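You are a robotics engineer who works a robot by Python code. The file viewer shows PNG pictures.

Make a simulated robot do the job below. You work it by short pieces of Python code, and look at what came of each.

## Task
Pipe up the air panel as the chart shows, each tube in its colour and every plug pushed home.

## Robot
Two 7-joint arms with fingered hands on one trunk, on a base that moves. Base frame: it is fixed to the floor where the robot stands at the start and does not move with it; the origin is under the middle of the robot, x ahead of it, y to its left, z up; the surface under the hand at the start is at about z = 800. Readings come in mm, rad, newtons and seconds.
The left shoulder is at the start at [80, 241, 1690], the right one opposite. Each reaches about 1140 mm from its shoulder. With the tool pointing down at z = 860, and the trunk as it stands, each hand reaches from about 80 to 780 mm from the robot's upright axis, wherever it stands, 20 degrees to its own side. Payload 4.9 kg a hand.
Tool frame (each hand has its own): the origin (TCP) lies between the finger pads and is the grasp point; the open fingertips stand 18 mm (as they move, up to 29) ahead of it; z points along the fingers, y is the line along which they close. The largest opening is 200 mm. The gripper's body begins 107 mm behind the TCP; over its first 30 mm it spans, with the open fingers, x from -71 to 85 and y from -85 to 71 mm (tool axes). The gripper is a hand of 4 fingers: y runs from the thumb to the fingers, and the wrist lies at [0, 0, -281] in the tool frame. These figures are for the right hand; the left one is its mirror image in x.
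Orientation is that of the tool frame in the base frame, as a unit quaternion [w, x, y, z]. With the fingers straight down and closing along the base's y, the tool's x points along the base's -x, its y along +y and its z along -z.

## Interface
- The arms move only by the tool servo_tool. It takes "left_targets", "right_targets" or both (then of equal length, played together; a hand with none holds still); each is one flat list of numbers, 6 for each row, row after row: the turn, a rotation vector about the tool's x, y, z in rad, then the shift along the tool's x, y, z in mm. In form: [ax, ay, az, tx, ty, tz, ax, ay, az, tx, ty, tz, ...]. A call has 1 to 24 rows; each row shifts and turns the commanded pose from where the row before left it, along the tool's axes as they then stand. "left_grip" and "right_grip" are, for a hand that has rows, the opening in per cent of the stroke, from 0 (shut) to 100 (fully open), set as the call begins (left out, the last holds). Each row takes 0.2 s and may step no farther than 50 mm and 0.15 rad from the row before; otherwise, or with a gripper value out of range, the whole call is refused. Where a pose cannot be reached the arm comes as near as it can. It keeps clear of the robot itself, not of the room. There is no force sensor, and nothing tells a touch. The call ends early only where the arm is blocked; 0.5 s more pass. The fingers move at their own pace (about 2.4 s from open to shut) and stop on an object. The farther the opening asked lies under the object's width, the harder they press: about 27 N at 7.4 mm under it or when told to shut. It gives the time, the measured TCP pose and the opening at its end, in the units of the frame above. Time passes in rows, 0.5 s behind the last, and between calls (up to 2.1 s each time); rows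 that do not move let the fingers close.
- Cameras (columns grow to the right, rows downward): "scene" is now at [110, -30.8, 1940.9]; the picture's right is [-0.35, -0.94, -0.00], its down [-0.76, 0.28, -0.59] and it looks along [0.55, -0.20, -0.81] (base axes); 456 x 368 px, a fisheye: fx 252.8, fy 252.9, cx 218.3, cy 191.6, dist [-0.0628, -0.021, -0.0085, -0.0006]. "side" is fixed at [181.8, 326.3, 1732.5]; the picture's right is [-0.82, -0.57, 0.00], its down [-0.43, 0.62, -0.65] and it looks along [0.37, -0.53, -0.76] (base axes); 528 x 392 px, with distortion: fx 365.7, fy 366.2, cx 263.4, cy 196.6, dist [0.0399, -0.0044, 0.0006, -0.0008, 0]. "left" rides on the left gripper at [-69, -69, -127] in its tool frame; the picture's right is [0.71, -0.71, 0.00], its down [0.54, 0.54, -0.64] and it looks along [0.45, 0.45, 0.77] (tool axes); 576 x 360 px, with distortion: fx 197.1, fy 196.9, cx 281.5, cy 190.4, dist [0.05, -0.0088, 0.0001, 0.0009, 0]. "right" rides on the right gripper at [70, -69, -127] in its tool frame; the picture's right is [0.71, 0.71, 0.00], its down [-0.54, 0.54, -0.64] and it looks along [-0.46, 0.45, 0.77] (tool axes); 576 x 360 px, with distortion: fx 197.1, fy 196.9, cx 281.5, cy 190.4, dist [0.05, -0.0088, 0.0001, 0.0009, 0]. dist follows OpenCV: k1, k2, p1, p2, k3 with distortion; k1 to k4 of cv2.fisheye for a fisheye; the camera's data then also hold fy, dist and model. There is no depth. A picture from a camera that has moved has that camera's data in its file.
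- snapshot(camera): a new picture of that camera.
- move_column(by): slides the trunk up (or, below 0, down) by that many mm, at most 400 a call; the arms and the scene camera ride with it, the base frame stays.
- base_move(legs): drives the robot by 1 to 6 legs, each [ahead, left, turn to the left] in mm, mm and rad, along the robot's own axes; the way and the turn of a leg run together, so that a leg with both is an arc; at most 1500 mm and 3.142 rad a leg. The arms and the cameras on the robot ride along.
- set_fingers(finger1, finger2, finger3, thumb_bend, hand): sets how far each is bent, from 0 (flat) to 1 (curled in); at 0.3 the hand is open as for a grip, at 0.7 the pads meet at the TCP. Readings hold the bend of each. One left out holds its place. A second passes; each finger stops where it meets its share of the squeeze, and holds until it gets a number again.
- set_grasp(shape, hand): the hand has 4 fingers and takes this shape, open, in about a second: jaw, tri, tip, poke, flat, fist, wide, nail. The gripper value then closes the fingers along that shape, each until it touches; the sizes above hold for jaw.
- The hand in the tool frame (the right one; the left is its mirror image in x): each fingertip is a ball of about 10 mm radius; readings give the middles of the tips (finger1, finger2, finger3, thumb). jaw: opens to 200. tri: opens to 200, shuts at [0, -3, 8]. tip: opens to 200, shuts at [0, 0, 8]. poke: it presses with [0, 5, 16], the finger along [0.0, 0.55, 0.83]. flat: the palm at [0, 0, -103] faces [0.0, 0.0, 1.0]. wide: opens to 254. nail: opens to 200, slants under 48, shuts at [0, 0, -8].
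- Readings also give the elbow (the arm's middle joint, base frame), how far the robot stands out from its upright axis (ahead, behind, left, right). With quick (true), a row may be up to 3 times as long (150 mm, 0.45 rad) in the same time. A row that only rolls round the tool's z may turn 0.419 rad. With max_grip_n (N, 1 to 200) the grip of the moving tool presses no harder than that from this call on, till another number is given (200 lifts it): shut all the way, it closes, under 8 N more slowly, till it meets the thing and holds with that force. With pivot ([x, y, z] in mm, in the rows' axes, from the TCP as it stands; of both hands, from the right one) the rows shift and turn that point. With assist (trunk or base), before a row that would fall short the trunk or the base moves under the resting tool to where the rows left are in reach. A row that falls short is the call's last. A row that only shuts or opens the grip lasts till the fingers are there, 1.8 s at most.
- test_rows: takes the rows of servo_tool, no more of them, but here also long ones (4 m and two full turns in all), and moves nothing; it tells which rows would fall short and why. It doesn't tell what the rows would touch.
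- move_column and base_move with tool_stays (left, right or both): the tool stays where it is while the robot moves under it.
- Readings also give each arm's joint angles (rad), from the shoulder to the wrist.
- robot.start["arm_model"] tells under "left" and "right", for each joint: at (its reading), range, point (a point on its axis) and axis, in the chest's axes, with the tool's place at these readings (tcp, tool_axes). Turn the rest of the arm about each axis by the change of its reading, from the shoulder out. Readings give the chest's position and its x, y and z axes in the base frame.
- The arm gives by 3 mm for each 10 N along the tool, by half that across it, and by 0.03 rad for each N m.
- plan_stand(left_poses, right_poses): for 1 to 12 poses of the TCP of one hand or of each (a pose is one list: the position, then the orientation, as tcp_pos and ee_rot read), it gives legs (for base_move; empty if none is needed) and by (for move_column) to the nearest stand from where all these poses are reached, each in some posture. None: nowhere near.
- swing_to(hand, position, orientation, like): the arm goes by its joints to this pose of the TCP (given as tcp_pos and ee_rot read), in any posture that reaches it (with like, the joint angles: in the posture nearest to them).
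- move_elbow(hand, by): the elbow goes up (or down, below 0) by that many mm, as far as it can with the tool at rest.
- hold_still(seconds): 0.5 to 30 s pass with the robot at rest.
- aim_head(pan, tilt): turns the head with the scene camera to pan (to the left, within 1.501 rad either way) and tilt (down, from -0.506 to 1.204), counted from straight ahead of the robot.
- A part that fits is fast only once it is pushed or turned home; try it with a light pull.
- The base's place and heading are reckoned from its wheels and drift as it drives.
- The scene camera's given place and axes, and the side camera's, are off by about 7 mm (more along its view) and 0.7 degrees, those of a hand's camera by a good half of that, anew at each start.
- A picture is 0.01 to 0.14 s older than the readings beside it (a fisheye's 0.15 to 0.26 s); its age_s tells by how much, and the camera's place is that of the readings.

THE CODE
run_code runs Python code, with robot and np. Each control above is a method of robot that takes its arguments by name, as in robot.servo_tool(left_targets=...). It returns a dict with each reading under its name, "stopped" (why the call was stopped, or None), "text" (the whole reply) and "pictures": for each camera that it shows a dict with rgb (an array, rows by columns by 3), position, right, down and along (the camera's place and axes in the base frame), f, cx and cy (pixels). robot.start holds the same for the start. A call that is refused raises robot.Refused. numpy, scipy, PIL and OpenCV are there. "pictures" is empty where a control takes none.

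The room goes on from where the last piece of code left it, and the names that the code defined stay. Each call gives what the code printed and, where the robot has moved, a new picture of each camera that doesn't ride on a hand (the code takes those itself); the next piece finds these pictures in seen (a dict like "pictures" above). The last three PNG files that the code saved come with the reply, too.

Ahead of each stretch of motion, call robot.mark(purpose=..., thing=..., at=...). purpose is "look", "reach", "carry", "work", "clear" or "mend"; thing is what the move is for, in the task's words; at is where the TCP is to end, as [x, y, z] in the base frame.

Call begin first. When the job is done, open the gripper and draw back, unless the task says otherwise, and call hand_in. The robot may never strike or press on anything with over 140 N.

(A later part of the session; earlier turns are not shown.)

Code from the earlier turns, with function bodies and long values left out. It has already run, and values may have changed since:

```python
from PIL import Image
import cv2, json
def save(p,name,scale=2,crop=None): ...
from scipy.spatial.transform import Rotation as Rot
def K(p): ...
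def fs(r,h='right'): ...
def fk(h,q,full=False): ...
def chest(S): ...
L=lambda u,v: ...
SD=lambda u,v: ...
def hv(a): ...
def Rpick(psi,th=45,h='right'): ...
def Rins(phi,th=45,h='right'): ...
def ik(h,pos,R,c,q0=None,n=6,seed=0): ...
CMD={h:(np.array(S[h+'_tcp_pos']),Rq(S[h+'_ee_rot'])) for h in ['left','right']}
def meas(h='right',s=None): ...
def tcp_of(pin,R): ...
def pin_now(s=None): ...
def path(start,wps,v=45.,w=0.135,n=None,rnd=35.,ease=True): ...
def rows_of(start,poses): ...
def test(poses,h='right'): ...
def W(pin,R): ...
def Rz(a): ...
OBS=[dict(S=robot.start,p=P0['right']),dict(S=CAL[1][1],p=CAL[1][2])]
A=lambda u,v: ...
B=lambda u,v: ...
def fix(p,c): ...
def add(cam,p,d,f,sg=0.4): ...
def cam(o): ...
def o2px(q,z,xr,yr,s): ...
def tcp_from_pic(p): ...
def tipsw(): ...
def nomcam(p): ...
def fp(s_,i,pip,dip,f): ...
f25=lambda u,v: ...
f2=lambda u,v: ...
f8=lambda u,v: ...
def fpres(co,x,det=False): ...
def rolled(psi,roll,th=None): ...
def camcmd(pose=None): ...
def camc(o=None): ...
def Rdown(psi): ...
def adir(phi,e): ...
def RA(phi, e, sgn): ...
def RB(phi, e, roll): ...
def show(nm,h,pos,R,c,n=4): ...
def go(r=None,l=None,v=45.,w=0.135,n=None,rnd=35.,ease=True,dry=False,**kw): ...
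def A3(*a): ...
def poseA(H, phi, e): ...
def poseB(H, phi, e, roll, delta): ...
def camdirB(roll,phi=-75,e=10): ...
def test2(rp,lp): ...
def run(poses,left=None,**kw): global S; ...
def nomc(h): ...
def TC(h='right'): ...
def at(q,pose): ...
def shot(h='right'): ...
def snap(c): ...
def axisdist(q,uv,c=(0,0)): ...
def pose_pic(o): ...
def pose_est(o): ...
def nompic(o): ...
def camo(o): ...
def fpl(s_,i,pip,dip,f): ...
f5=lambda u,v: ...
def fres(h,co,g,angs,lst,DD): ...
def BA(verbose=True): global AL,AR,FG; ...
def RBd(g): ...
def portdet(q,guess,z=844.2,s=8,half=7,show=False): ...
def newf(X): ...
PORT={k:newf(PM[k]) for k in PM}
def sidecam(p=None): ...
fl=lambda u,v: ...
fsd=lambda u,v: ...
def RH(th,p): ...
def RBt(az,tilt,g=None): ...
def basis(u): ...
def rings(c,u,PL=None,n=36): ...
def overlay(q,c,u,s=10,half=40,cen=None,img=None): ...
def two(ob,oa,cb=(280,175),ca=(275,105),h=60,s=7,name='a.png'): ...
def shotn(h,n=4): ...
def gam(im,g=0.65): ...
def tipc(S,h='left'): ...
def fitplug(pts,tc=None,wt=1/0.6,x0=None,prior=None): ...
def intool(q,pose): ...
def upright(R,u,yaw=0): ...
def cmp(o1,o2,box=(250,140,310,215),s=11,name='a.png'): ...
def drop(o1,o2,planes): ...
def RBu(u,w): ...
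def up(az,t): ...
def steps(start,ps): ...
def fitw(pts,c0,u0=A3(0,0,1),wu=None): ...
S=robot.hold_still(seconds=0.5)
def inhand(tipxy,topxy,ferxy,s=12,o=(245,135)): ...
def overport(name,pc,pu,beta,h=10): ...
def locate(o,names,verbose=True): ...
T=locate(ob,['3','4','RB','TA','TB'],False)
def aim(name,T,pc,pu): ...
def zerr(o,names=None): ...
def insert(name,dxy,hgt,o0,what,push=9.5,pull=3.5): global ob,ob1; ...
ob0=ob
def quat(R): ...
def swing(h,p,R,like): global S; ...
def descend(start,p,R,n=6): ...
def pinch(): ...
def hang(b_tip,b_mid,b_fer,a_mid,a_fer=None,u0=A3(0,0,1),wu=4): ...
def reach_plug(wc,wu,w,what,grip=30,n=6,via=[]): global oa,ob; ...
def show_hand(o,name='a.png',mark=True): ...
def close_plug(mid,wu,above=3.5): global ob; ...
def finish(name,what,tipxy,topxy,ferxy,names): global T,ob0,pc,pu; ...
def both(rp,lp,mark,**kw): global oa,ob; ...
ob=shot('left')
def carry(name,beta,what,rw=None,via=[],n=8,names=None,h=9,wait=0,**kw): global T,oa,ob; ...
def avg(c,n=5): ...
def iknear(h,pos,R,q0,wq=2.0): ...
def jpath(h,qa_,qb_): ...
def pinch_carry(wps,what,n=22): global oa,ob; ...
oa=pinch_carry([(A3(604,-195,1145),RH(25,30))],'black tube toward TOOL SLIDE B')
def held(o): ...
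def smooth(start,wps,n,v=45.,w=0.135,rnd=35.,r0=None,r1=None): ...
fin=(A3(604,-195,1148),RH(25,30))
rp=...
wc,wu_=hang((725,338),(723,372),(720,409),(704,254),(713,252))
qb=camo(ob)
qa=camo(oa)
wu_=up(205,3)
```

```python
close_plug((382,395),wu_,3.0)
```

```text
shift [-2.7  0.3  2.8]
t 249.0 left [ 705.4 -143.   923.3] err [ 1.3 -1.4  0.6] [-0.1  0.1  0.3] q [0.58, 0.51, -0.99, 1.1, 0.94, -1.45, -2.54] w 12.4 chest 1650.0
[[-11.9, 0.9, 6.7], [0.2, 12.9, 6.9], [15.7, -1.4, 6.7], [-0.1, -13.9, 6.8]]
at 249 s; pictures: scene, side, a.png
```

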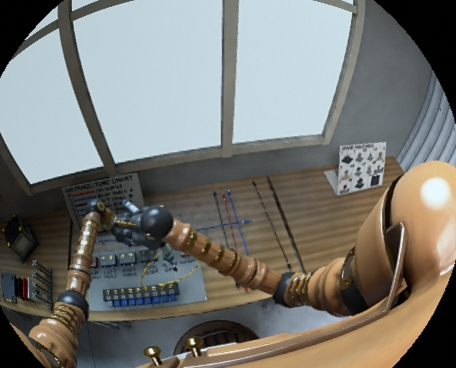

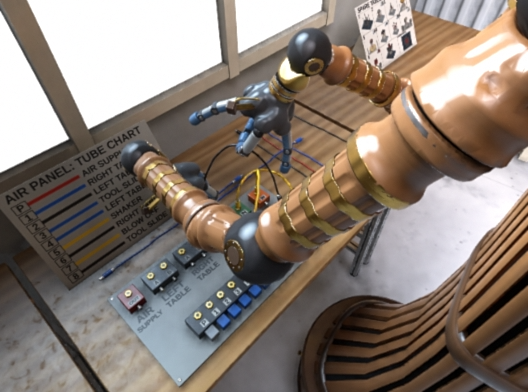

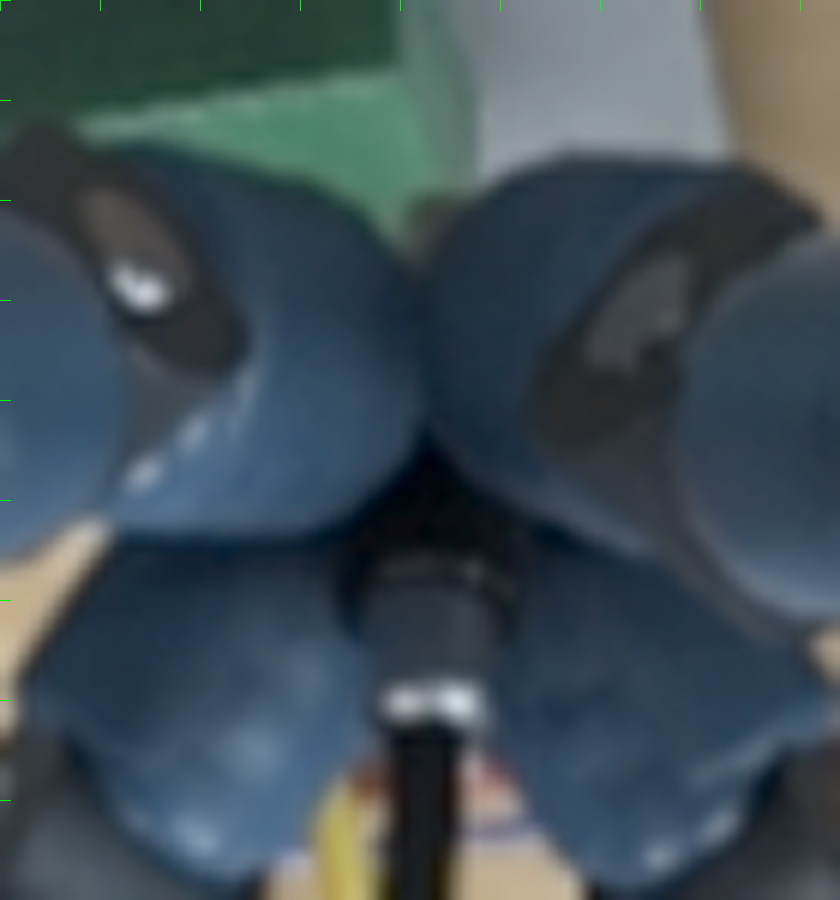

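```python
pc,pu=inhand((447,238),(430,612),(428,720))
carry('TB',81,'black tube, plug to TOOL SLIDE B',[(A3(573,-218,1090),RH(27,28))],names=['TA','RB','6','4'])
```

```text
c [ 1.6 -1.2  9.3] u [ 0.18   0.22  -0.959] tilt 16.5 tip [-2.7 -6.5 32.3] res [-0.2  0.  -0.1 -0.   0.2 -0.   0.2 -0.2] sd [0.33 0.32 0.62 0.01 0.01]
R (np.float64(16.6), np.float64(0.012))
L (np.float64(9.5), np.float64(0.051))
t 251.1 right [ 570.7 -218.3 1090.6] err [-2.3 -0.3  0.6] [-0.2  0.2 -0.2] q [1.13, 0.3, -1.97, 2.1, 0.08, -1.53, 2.04] w 0.1 chest 1650.0
t 251.1 left [ 667.2 -149.9  887.8] err [ 0.2 -0.9 -0.3] [-0.  0.  0.] q [0.66, 0.39, -1.1, 1.27, 0.63, -1.44, -2.18] w 12.3 chest 1650.0
[[-11.9, 0.9, 6.7], [0.2, 12.9, 6.9], [15.7, -1.4, 6.7], [-0.1, -13.9, 6.8]]
TA [ 0.8 -0.2] 60; RB [ 1.5 -0.8] 32; 6 [-0.6  0. ] 59; 4 [3.1 0.4] 34; 
corr [-0.61  0.56  0.46  1.65 -0.27  1.77] true-cmd [-0.24  0.23 -0.58] res [ 0.4  0.4 -1.  -0.   3.8 -1.8 -2.2  1. ]
at 251 s; pictures: scene, side, a.png, b.png, c.png
```

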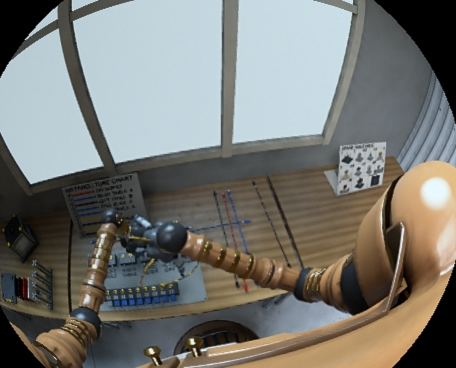

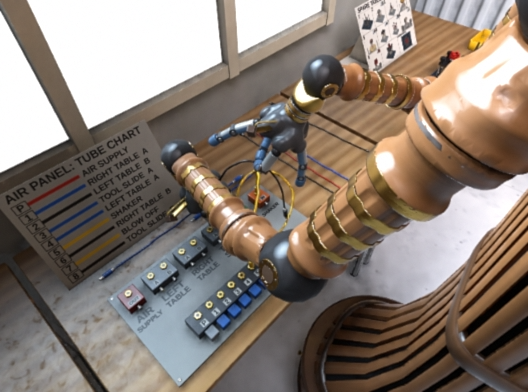

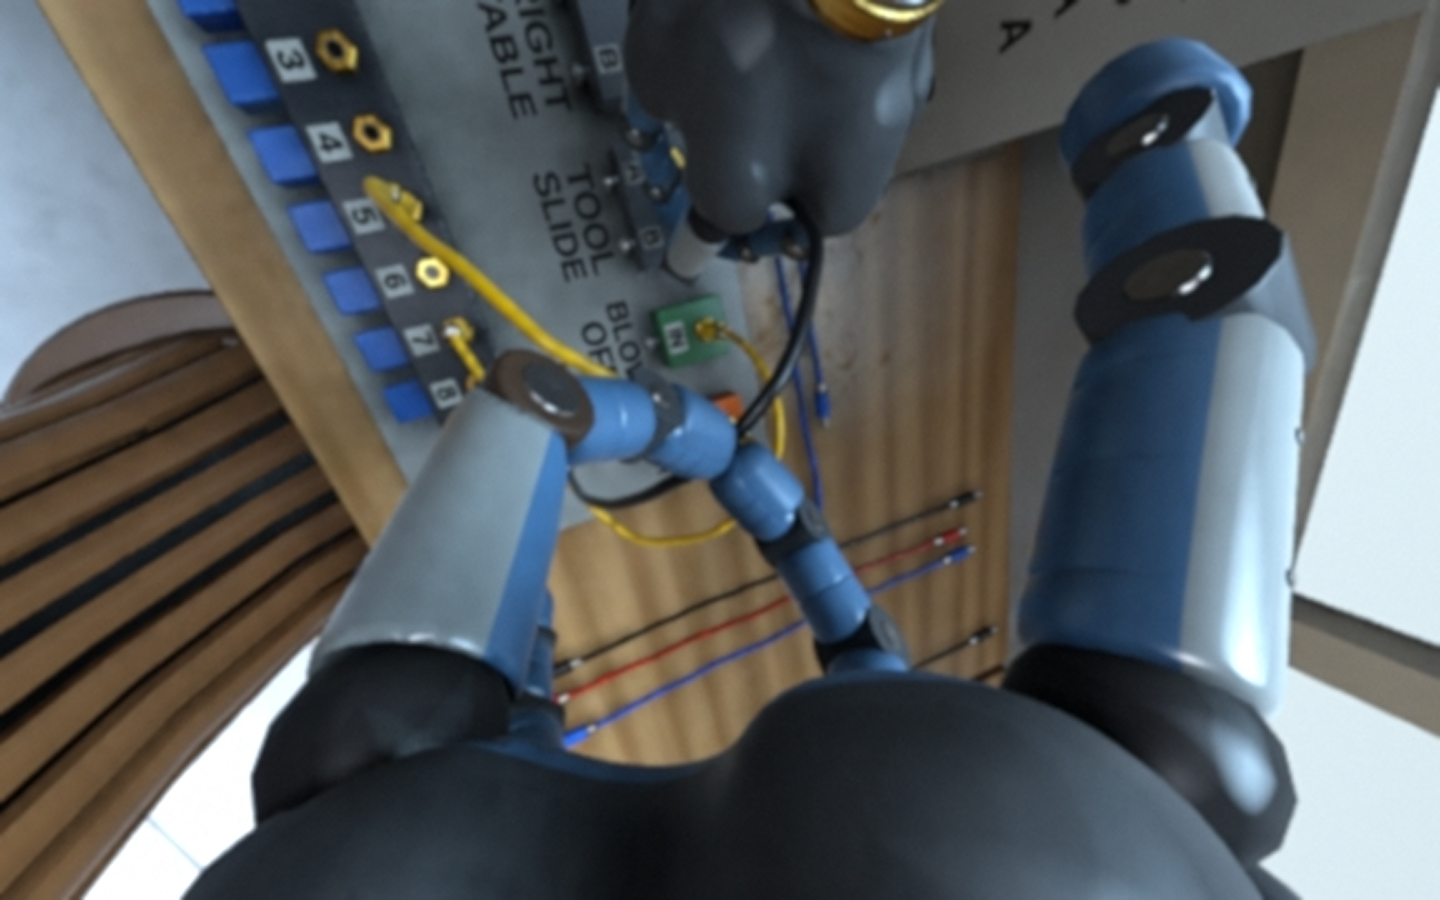

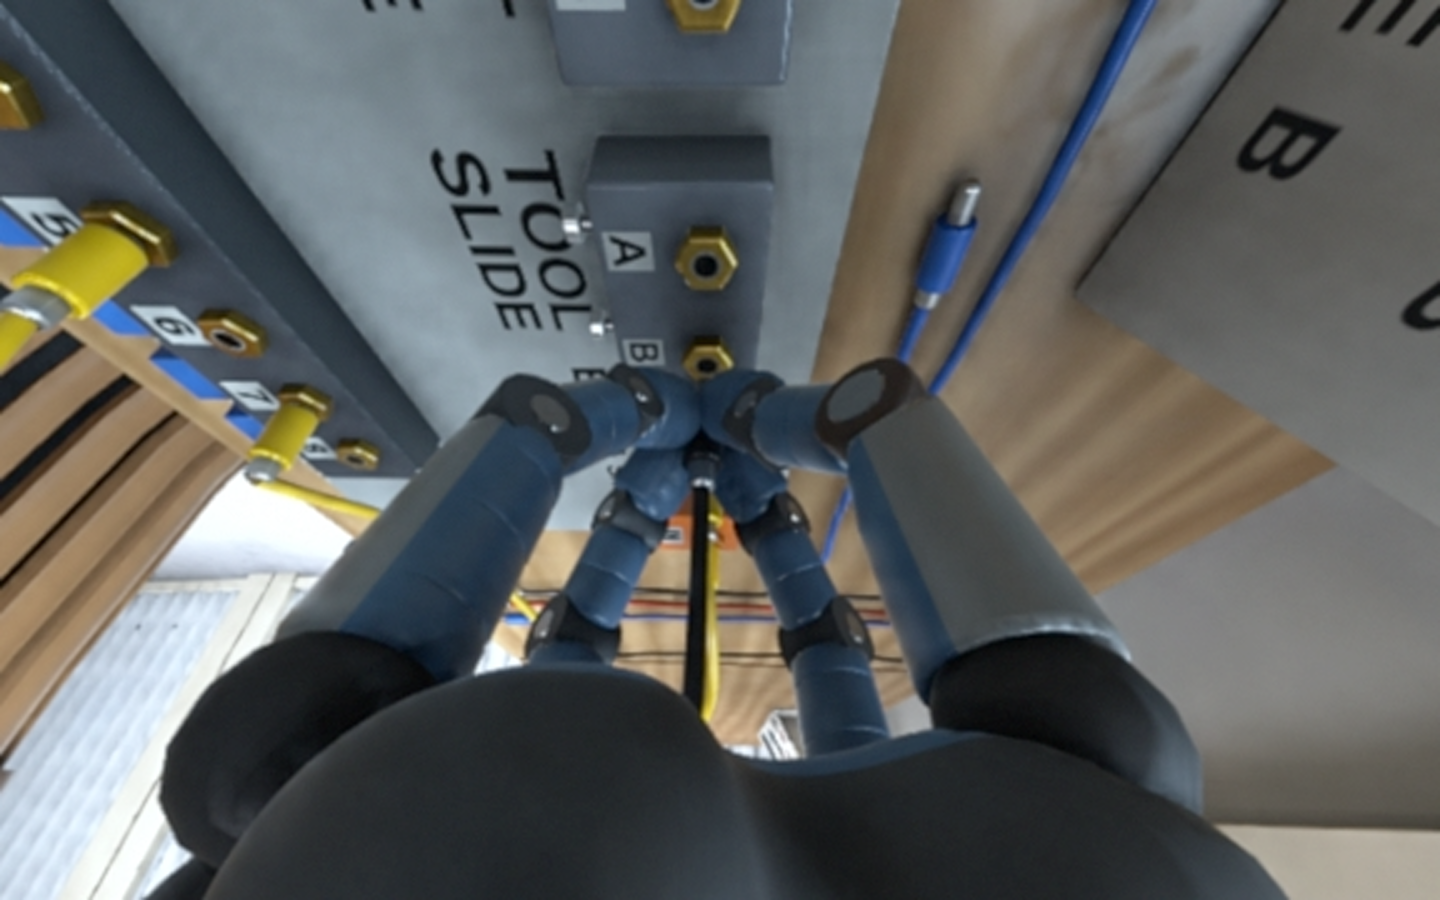

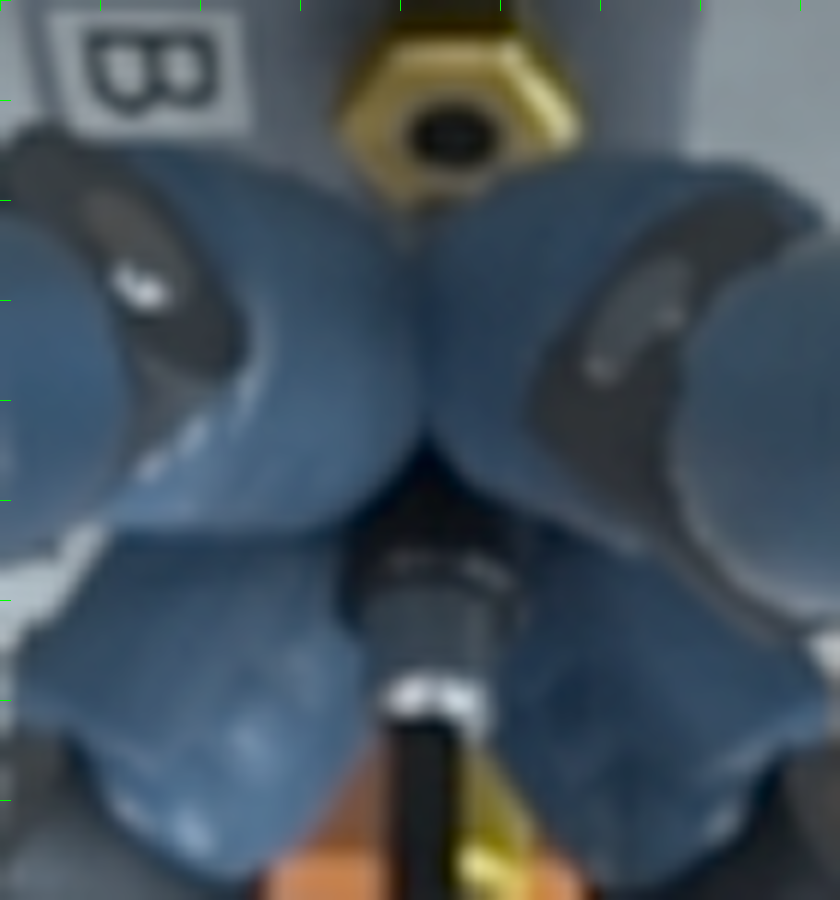

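```python
finish('TB','black plug into TOOL SLIDE B',(447,240),(430,612),(431,715),['TA','6','8'])
```

```text
corr [-0.67 -0.4  -0.43 -0.29 -0.33  0.36] true-cmd [-0.29 -0.73 -1.46] res [-0.5 -0.8  0.3 -0.5  0.2  0.3 -0.3  1.2]
c [ 1.6 -1.2  9.4] u [ 0.172  0.208 -0.963] tilt 15.7 tip [-2.5 -6.2 32.5] res [-0.4  0.3 -0.1  0.   0.5 -0.4  0.3 -0.3] sd [0.33 0.33 0.63 0.01 0.01]
tip off [-0.4 -1.1 10.4] axis [0.006 0.014 1.   ] body end above port 20.4
t 252.3 left [ 668.4 -149.8  874.6] err [ 1.1 -1.8  0.9] [-0.2  0.1  0. ] q [0.65, 0.39, -1.1, 1.23, 0.64, -1.4, -2.2] w 12.7 chest 1650.2
entry lag [ 0.2 -0.8  1.8]
t 254.5 left [ 667.8 -149.1  870.1] err [ 0.5 -1.1 -2.1] [-0.1  0.2  0. ] q [0.64, 0.39, -1.09, 1.22, 0.64, -1.4, -2.2] w 13.1 chest 1649.0
pull lag [-0.  -0.3 -2.1] [[-12.2, 1.1, 7.1], [-0.1, 13.1, 5.3], [14.4, -0.9, 7.0], [-0.1, -13.9, 6.8]]

corr [-0.47 -0.36  0.11 -0.16  0.09  0.21] true-cmd [ 0.08 -1.15 -3.23] res [-0.3 -0.   0.2 -0.2 -0.1  0.4]
body end above port [ 0.5 -0.2  2.7] cam pull lag [ 0.4 -0.4 -1.8]
at 254 s; pictures: scene, side, a.png
```

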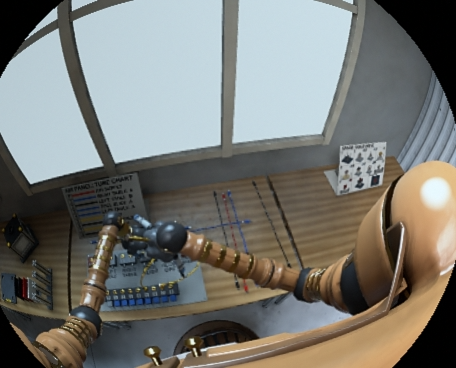

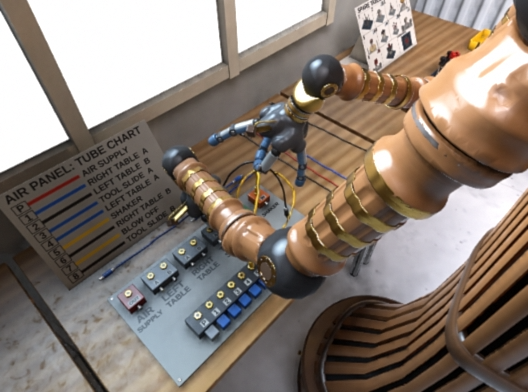

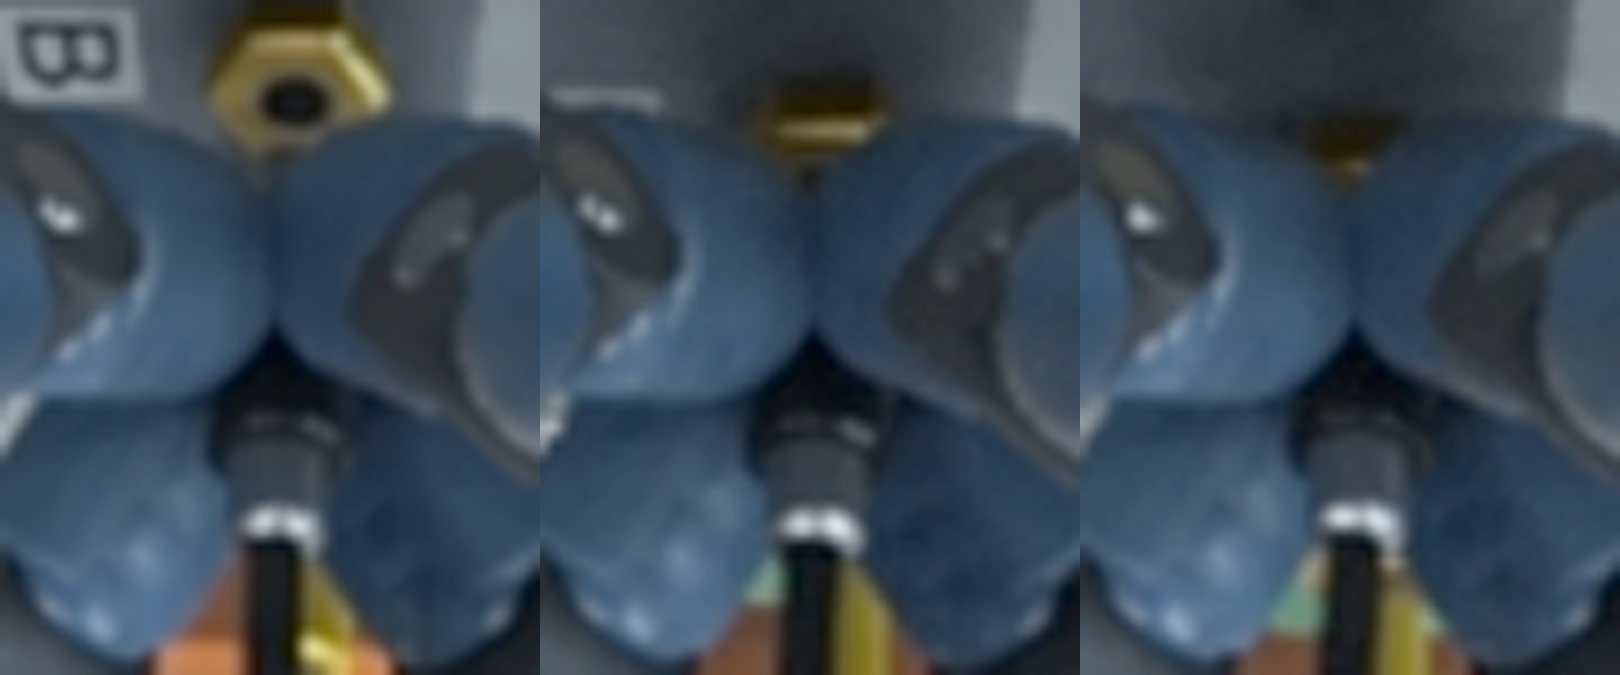

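```python
t0,R0=CMD['left']; o_pull=ob
run(None,[(t0+A3(0,0,-k),R0) for k in (6,11,14,16,16)])
o_push=shotn('left',3); T2=locate(o_push,['TA','6','8'],False); print('pushed: body end above port',((T2[0]+T2[1]@pc-PORT['TB'])-[0,0,13]).round(1))
run(None,[(t0+A3(0,0,-k),R0) for k in (7,0)])
ob=shotn('left',3); T2=locate(ob,['TA','6','8'],False); print('pulled: body end above port',((T2[0]+T2[1]@pc-PORT['TB'])-[0,0,13]).round(1))
Image.fromarray(np.hstack([cv2.resize(gam(o['p']['rgb'][95:210,250:310]),None,fx=8,fy=8,interpolation=cv2.INTER_CUBIC) for o in (o_pull,o_push,ob)])).save('a.png')
```

```text
t 255.5 left [ 669.5 -148.7  866.4] err [ 2.2 -0.7 10.2] [-0.2 -0.  -0.1] q [0.62, 0.4, -1.09, 1.19, 0.65, -1.37, -2.21] w 13.5 chest 1648.8

corr [-2.77 -1.02 -1.34 -0.1  -1.34  0.1 ] true-cmd [-0.8  -1.89  8.14] res [-1.8  1.4  0.1 -1.6  0.8  0.4]
pushed: body end above port [-0.4 -1.  -1.9]
t 256.4 left [ 668.1 -150.   869.6] err [ 0.8 -2.  -2.6] [-0.   0.1 -0.1] q [0.64, 0.39, -1.09, 1.22, 0.64, -1.4, -2.2] w 13.1 chest 1650.3

corr [-0.8  -0.05 -0.56 -0.24  0.11  0.56] true-cmd [ 0.07 -1.38 -3.78] res [-0.7 -0.4  0.3 -0.2 -0.   0.6]
pulled: body end above port [ 0.4 -0.4  2.2]
at 256 s; pictures: scene, side, a.png
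```

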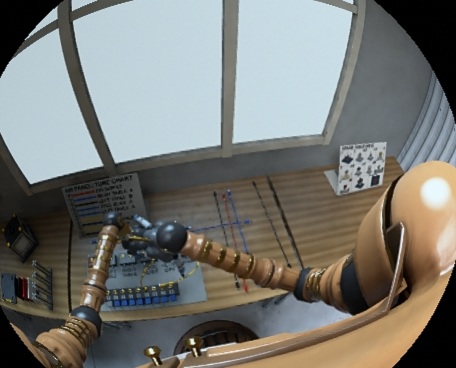

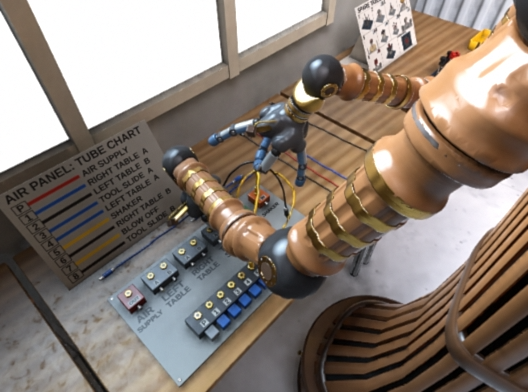

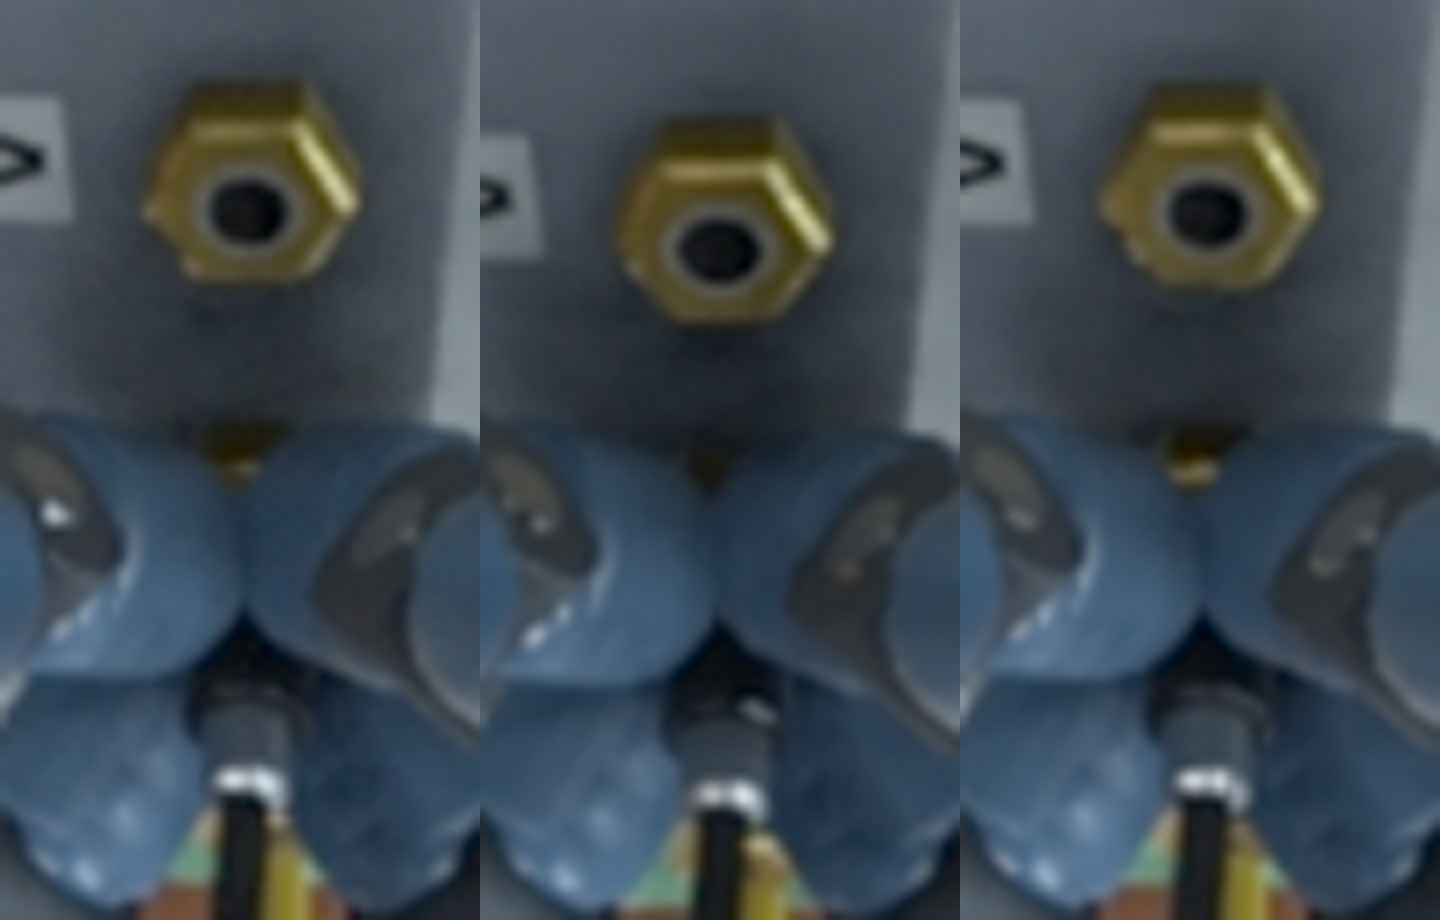

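```python
t0,R0=CMD['left']; o_pull2=ob
run(None,[(t0+A3(0,0,k),R0) for k in (1.5,2.5)])
ob=shotn('left',3); T2=locate(ob,['TA','6','8'],False); print('pulled: body end above port',((T2[0]+T2[1]@pc-PORT['TB'])-[0,0,13]).round(1))
Image.fromarray(np.hstack([cv2.resize(gam(o['p']['rgb'][95:210,250:310]),None,fx=8,fy=8,interpolation=cv2.INTER_CUBIC) for o in (o_push,o_pull2,ob)])).save('a.png')
```

```text
t 257.1 left [ 669.  -148.4  874.5] err [ 1.7 -0.4 -0.2] [-0.1  0.  -0.1] q [0.64, 0.39, -1.09, 1.24, 0.63, -1.4, -2.2] w 13.1 chest 1649.9

corr [-0.67 -0.75 -0.5  -0.21 -0.03  0.54] true-cmd [ 0.11 -1.24 -0.98] res [-0.6 -0.2  0.5 -0.1 -0.2  0.3]
pulled: body end above port [ 0.5 -0.3  7.5]
at 257 s; pictures: scene, side, a.png
```

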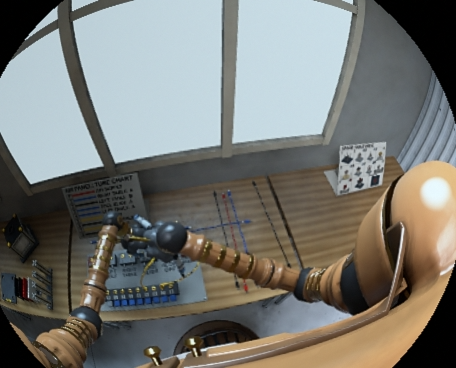

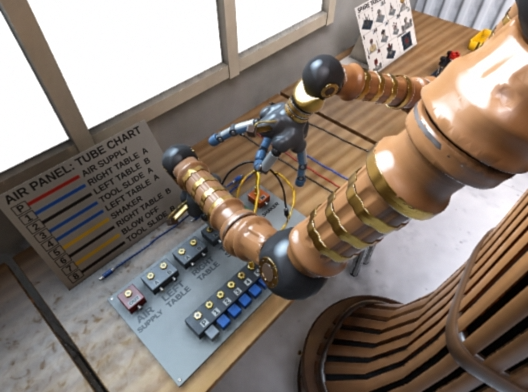

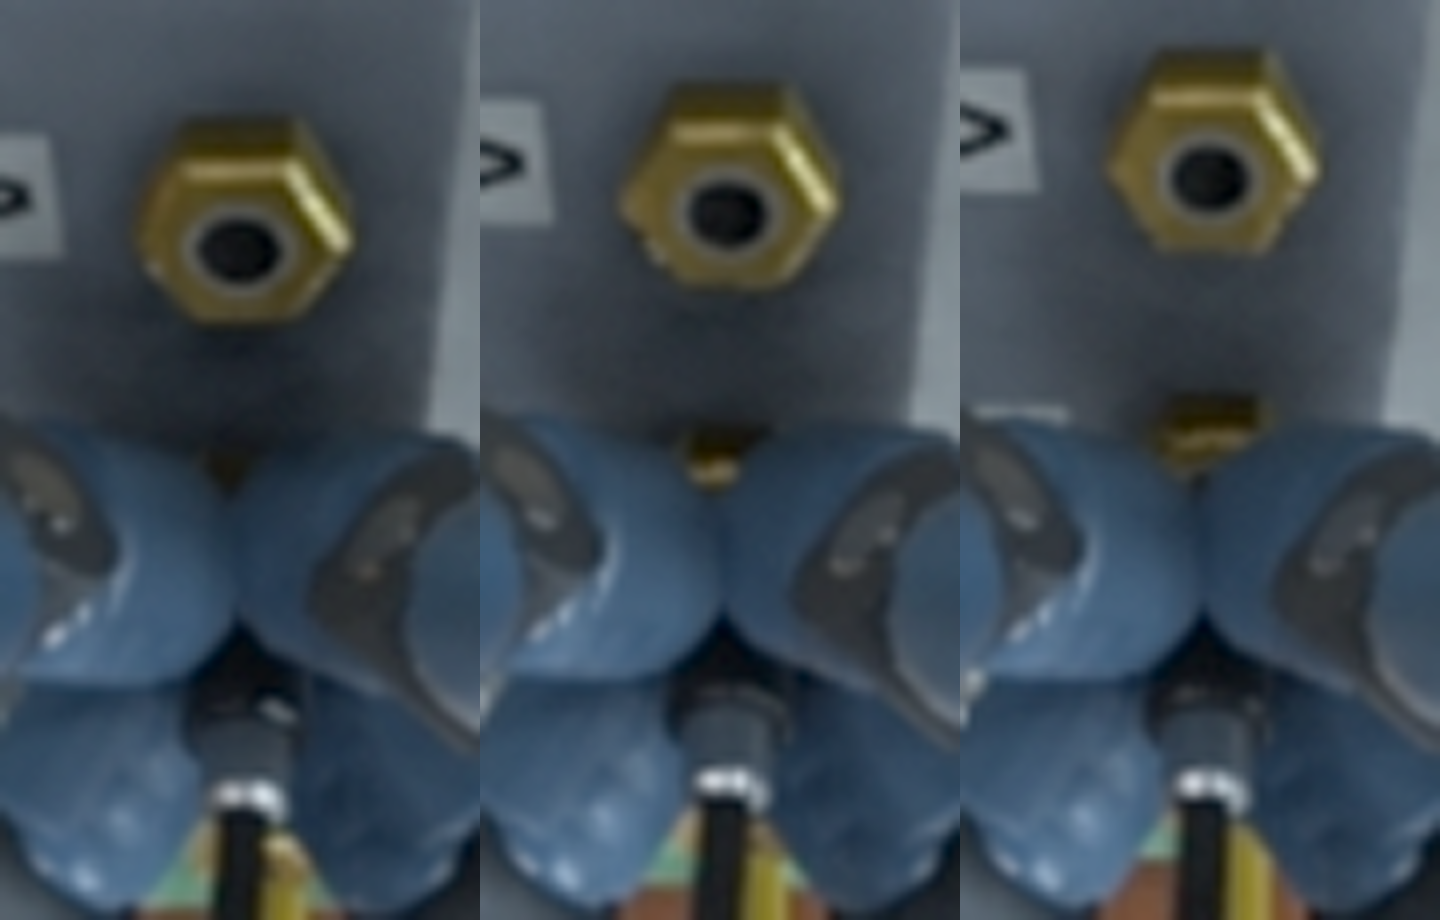

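```python
robot.mark(purpose='mend',thing='black plug in TOOL SLIDE B, not yet fast',at=[667,-149,865])
t0,R0=CMD['left']; os_=[]
def state(o,name,names):
    T2=locate(o,names,False); print('   body end',((T2[0]+T2[1]@pc-PORT[name])-[0,0,13]).round(1),'cmd end',((o['cmd'][0]+T2[1]@pc-PORT[name])[2]-13).round(1),S['left_fingertips'])
for ks in [(4,7),(10,12),(15,17),(20,22)]:
    run(None,[(t0+A3(0,0,-k),R0) for k in ks]); o=shotn('left',3); os_.append(o); state(o,'TB',['TA','6','8'])
Image.fromarray(np.hstack([cv2.resize(gam(o['p']['rgb'][95:210,255:305]),None,fx=8,fy=8,interpolation=cv2.INTER_CUBIC) for o in os_])).save('a.png')
```

```text
t 257.7 left [ 668.7 -149.5  870.8] err [ 1.4 -1.5  3.1] [-0.1  0.2 -0.1] q [0.63, 0.39, -1.09, 1.22, 0.64, -1.39, -2.2] w 13.1 chest 1650.1

corr [-0.92 -0.11 -0.5  -0.2   0.1   0.53] true-cmd [ 0.43 -1.36  2.17] res [-0.7 -0.4  0.3 -0.1 -0.1  0.4]
   body end [ 0.8 -0.4  3.6] cmd end 1.5 [[-10.8, 1.5, 7.5], [0.1, 13.3, 5.1], [14.7, -0.8, 7.2], [-1.0, -13.3, 7.0]]
t 258.4 left [ 669.5 -149.5  865.8] err [ 2.2 -1.5  3.1] [-0.1  0.2 -0.1] q [0.63, 0.39, -1.08, 1.2, 0.64, -1.38, -2.21] w 13.3 chest 1649.9

corr [-2.57 -0.54 -0.21 -0.   -0.7   0.19] true-cmd [-1.26 -2.29  2.26] res [-1.4  1.1 -0.3 -1.2  1.   0.5]
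   body end [-0.9 -1.3 -1.3] cmd end -3.5 [[-10.8, 1.5, 7.5], [0.1, 13.3, 5.1], [14.7, -0.8, 7.2], [-1.0, -13.3, 7.0]]
t 258.9 left [ 668.5 -150.4  864.5] err [ 1.2 -2.4  6.8] [-0.2  0.1 -0.1] q [0.62, 0.4, -1.08, 1.19, 0.65, -1.37, -2.21] w 13.4 chest 1649.7

corr [-2.41 -0.7   0.08 -0.04 -0.75 -0.19] true-cmd [-1.17 -2.34  6.08] res [-1.2  1.3 -0.2 -1.3  0.6  0.5]
   body end [-0.8 -1.4 -2.4] cmd end -8.5 [[-10.8, 1.5, 7.5], [-0.1, 13.1, 7.1], [14.3, -0.7, 6.9], [-0.1, -14.3, 6.5]]
t 259.5 left [ 669.2 -149.5  864.6] err [ 1.9 -1.5 11.9] [-0.4 -0.1 -0.1] q [0.62, 0.4, -1.08, 1.18, 0.65, -1.37, -2.22] w 13.9 chest 1649.9

corr [-2.31 -0.99 -1.2  -0.11 -1.18  0.17] true-cmd [-0.95 -1.71 10.72] res [-1.6  1.2  0.1 -1.5  0.8  0.5]
   body end [-0.5 -0.8 -2.8] cmd end -13.5 [[-11.5, 2.2, 7.3], [-0.1, 13.1, 7.1], [14.3, -0.7, 6.9], [0.1, -12.5, 6.0]]
at 260 s; pictures: scene, side, a.png
```

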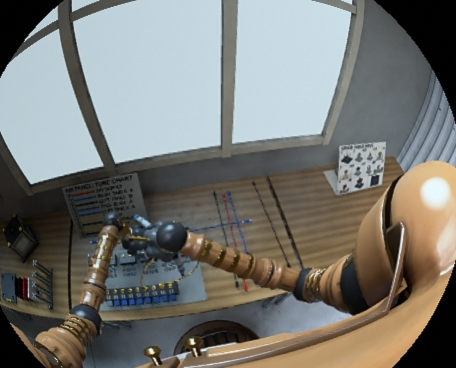

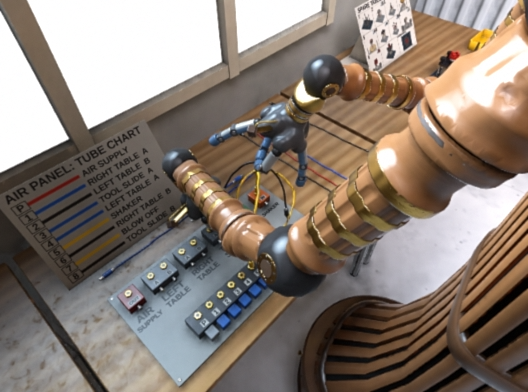

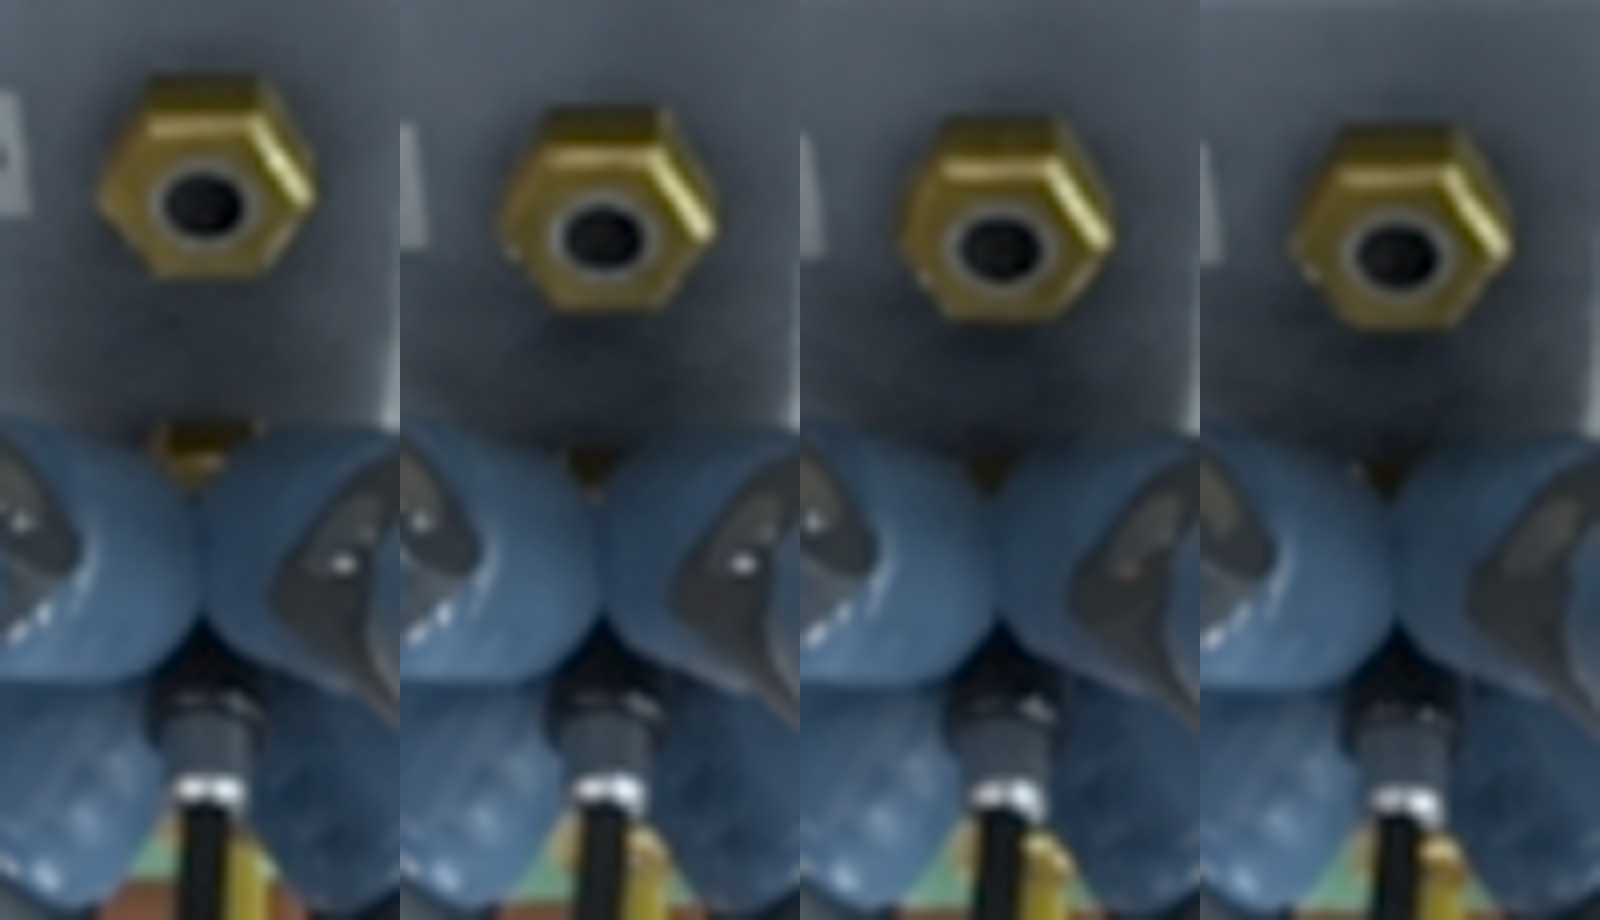

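```python
os_=[]
for ks in [(15,8),(5.5,),(3.5,)]:
    run(None,[(t0+A3(0,0,-k),R0) for k in ks]); o=shotn('left',3); os_.append(o); state(o,'TB',['TA','8'])
Image.fromarray(np.hstack([cv2.resize(gam(o['p']['rgb'][95:210,255:305]),None,fx=8,fy=8,interpolation=cv2.INTER_CUBIC) for o in os_+[o_pull2]])).save('a.png')
```

```text
t 260.7 left [ 668.8 -149.1  865.1] err [ 1.5 -1.1 -1.6] [-0.   0.1 -0.1] q [0.63, 0.39, -1.08, 1.2, 0.64, -1.38, -2.21] w 13.6 chest 1649.8

corr [-2.01 -1.55 -0.33  0.18 -0.54  0.63] true-cmd [-1.07 -1.94 -1.76] res [-1.2  0.7  0.6 -0.4]
   body end [-0.7 -1.  -1.3] cmd end 0.5 [[-11.6, 0.4, 7.8], [-0.1, 13.1, 7.1], [15.3, -0.9, 7.0], [-0.1, -12.9, 5.6]]
t 261.1 left [ 668.7 -149.1  865.5] err [ 1.4 -1.1 -3.7] [-0.   0.1 -0.1] q [0.63, 0.39, -1.08, 1.21, 0.64, -1.39, -2.21] w 13.5 chest 1649.8

corr [-2.46 -1.37 -0.11  0.18 -0.47  0.52] true-cmd [-1.15 -1.94 -4.06] res [-1.3  0.7  0.5 -0.4]
   body end [-0.8 -1.  -1.1] cmd end 3.0 [[-11.6, 0.4, 7.8], [-0.1, 13.1, 7.1], [15.3, -0.9, 7.0], [-0.1, -12.9, 5.6]]
t 261.6 left [ 669.7 -149.4  870. ] err [ 2.4 -1.4 -1.2] [ 0.   0.1 -0.1] q [0.63, 0.39, -1.08, 1.22, 0.64, -1.39, -2.21] w 13.5 chest 1649.8

corr [-0.59 -0.18 -1.27  0.03 -0.28  0.83] true-cmd [ 0.61 -0.33 -2.97] res [-0.8 -0.3  0.7 -0. ]
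   body end [1.  0.7 2. ] cmd end 5.0 [[-11.6, 0.4, 7.8], [-0.1, 13.1, 7.1], [15.3, -0.9, 7.0], [-0.1, -12.9, 5.6]]
at 262 s; pictures: scene, side, a.png
```

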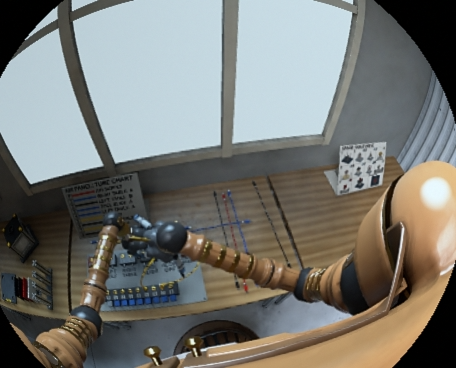

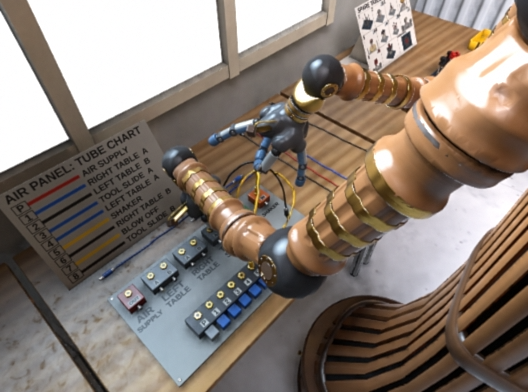

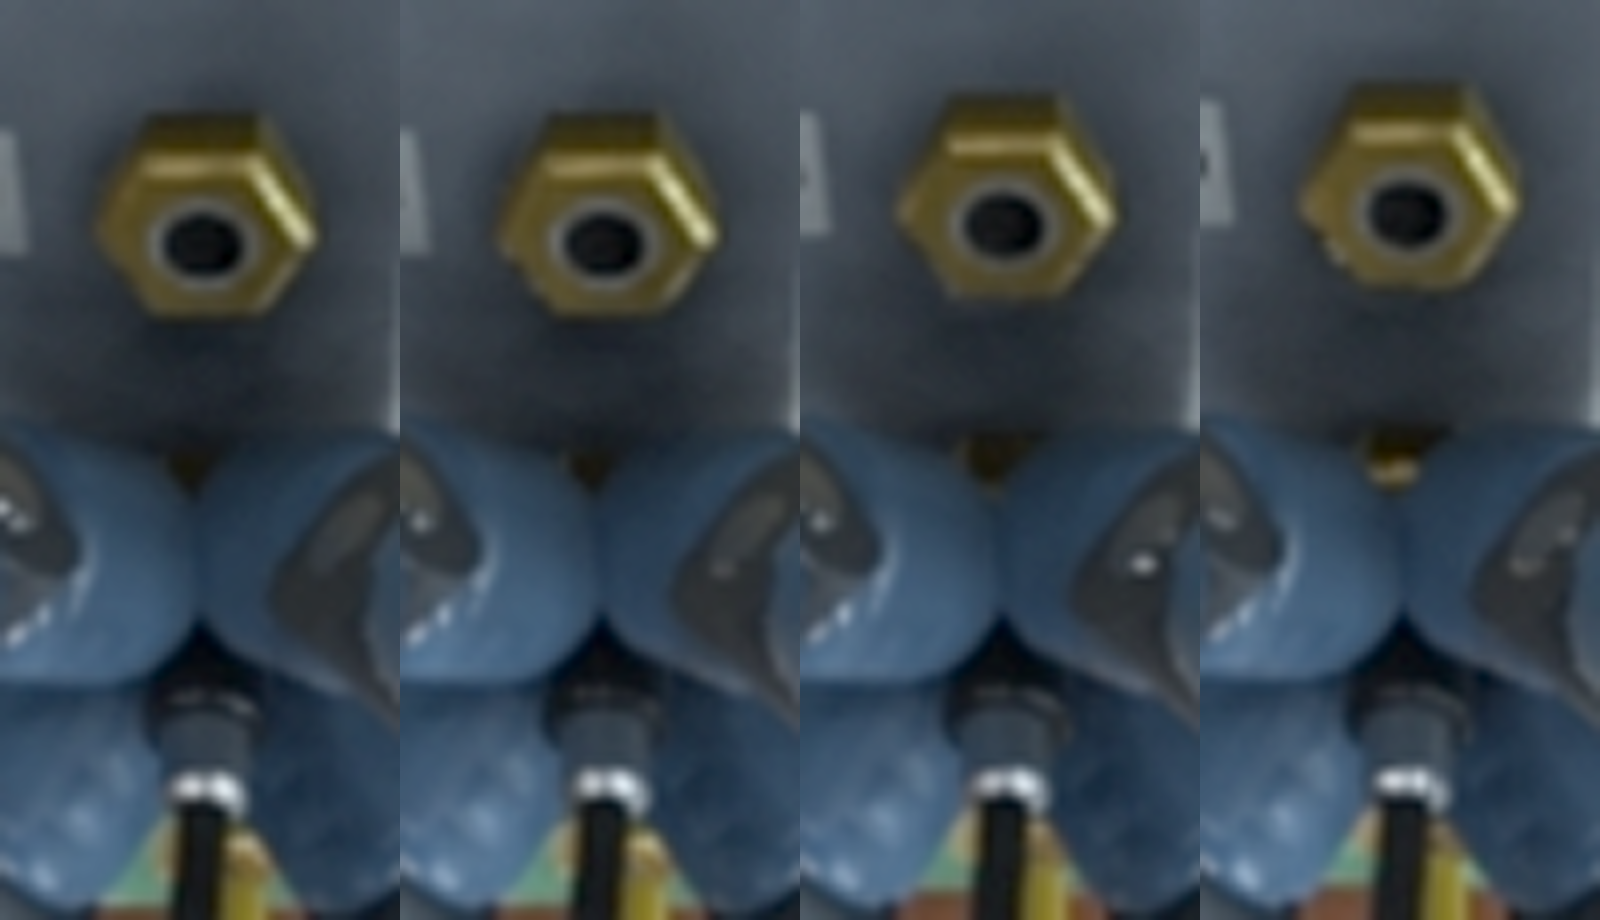

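```python
run(None,[(t0+A3(0,0,-k),R0) for k in (9,13,16,16,12,8.5)]); o=shotn('left',4); ob=o; state(o,'TB',['TA','8'])
Image.fromarray(np.hstack([cv2.resize(gam(x['p']['rgb'][95:210,255:305]),None,fx=8,fy=8,interpolation=cv2.INTER_CUBIC) for x in [os_[0],o]])).save('a.png')
def seated(o,names,T=None,s=8,half=36,name='b.png'):
    q=camo(o) if T is None else at(TC(o['h']),T); q['rgb']=gam(o['p']['rgb'],.8)
    ims=[]
    for n_ in names:
        im=overlay(q,PORT[n_]+A3(0,0,13),A3(0,0,1),s,half); cv2.putText(im,n_,(5,25),0,.9,(0,255,0),2); ims.append(im)
    Image.fromarray(np.hstack(ims)).save(name)
seated(ob0,['5','7'],T,8,50)
o_w=[x for x in OBS if x['h']=='left' and np.linalg.norm(x['cmd'][0]-A3(708,-80,990))<1][0]
seated(o_w,['5','BO','SH'],locate(o_w,['3','4','RB','TA','TB']),12,24,'c.png')
```

```text
t 263.0 left [ 668.4 -148.9  866.4] err [ 1.1 -0.9  0.2] [-0.1  0.2 -0.1] q [0.63, 0.39, -1.08, 1.2, 0.64, -1.39, -2.21] w 13.6 chest 1649.6

corr [-1.61 -1.37 -0.56  0.18 -0.59  0.57] true-cmd [-1.09 -1.95 -1.21] res [-1.1  0.6  0.6 -0.5]
   body end [-0.7 -1.  -1.2] cmd end -0.0 [[-11.6, 0.4, 7.8], [-0.1, 13.1, 7.1], [15.3, -0.9, 7.0], [-0.1, -12.9, 5.6]]
3 [ 1.6 -0.2] 54; 4 [ 1.4 -0.2] 53; RB [ 0.9 -0.2] 66; TA [1.8 0.5] 52; TB [1.8 0.5] 40; 
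corr [-0.98  0.32  0.43 -0.26  0.22 -0.37] true-cmd [-1.24  1.49  0.14] res [-0.1  0.2  0.3 -0.3  0.5 -0.9 -0.7  0.9 -0.6  0.5]
at 263 s; pictures: scene, side, a.png, b.png, c.png
```

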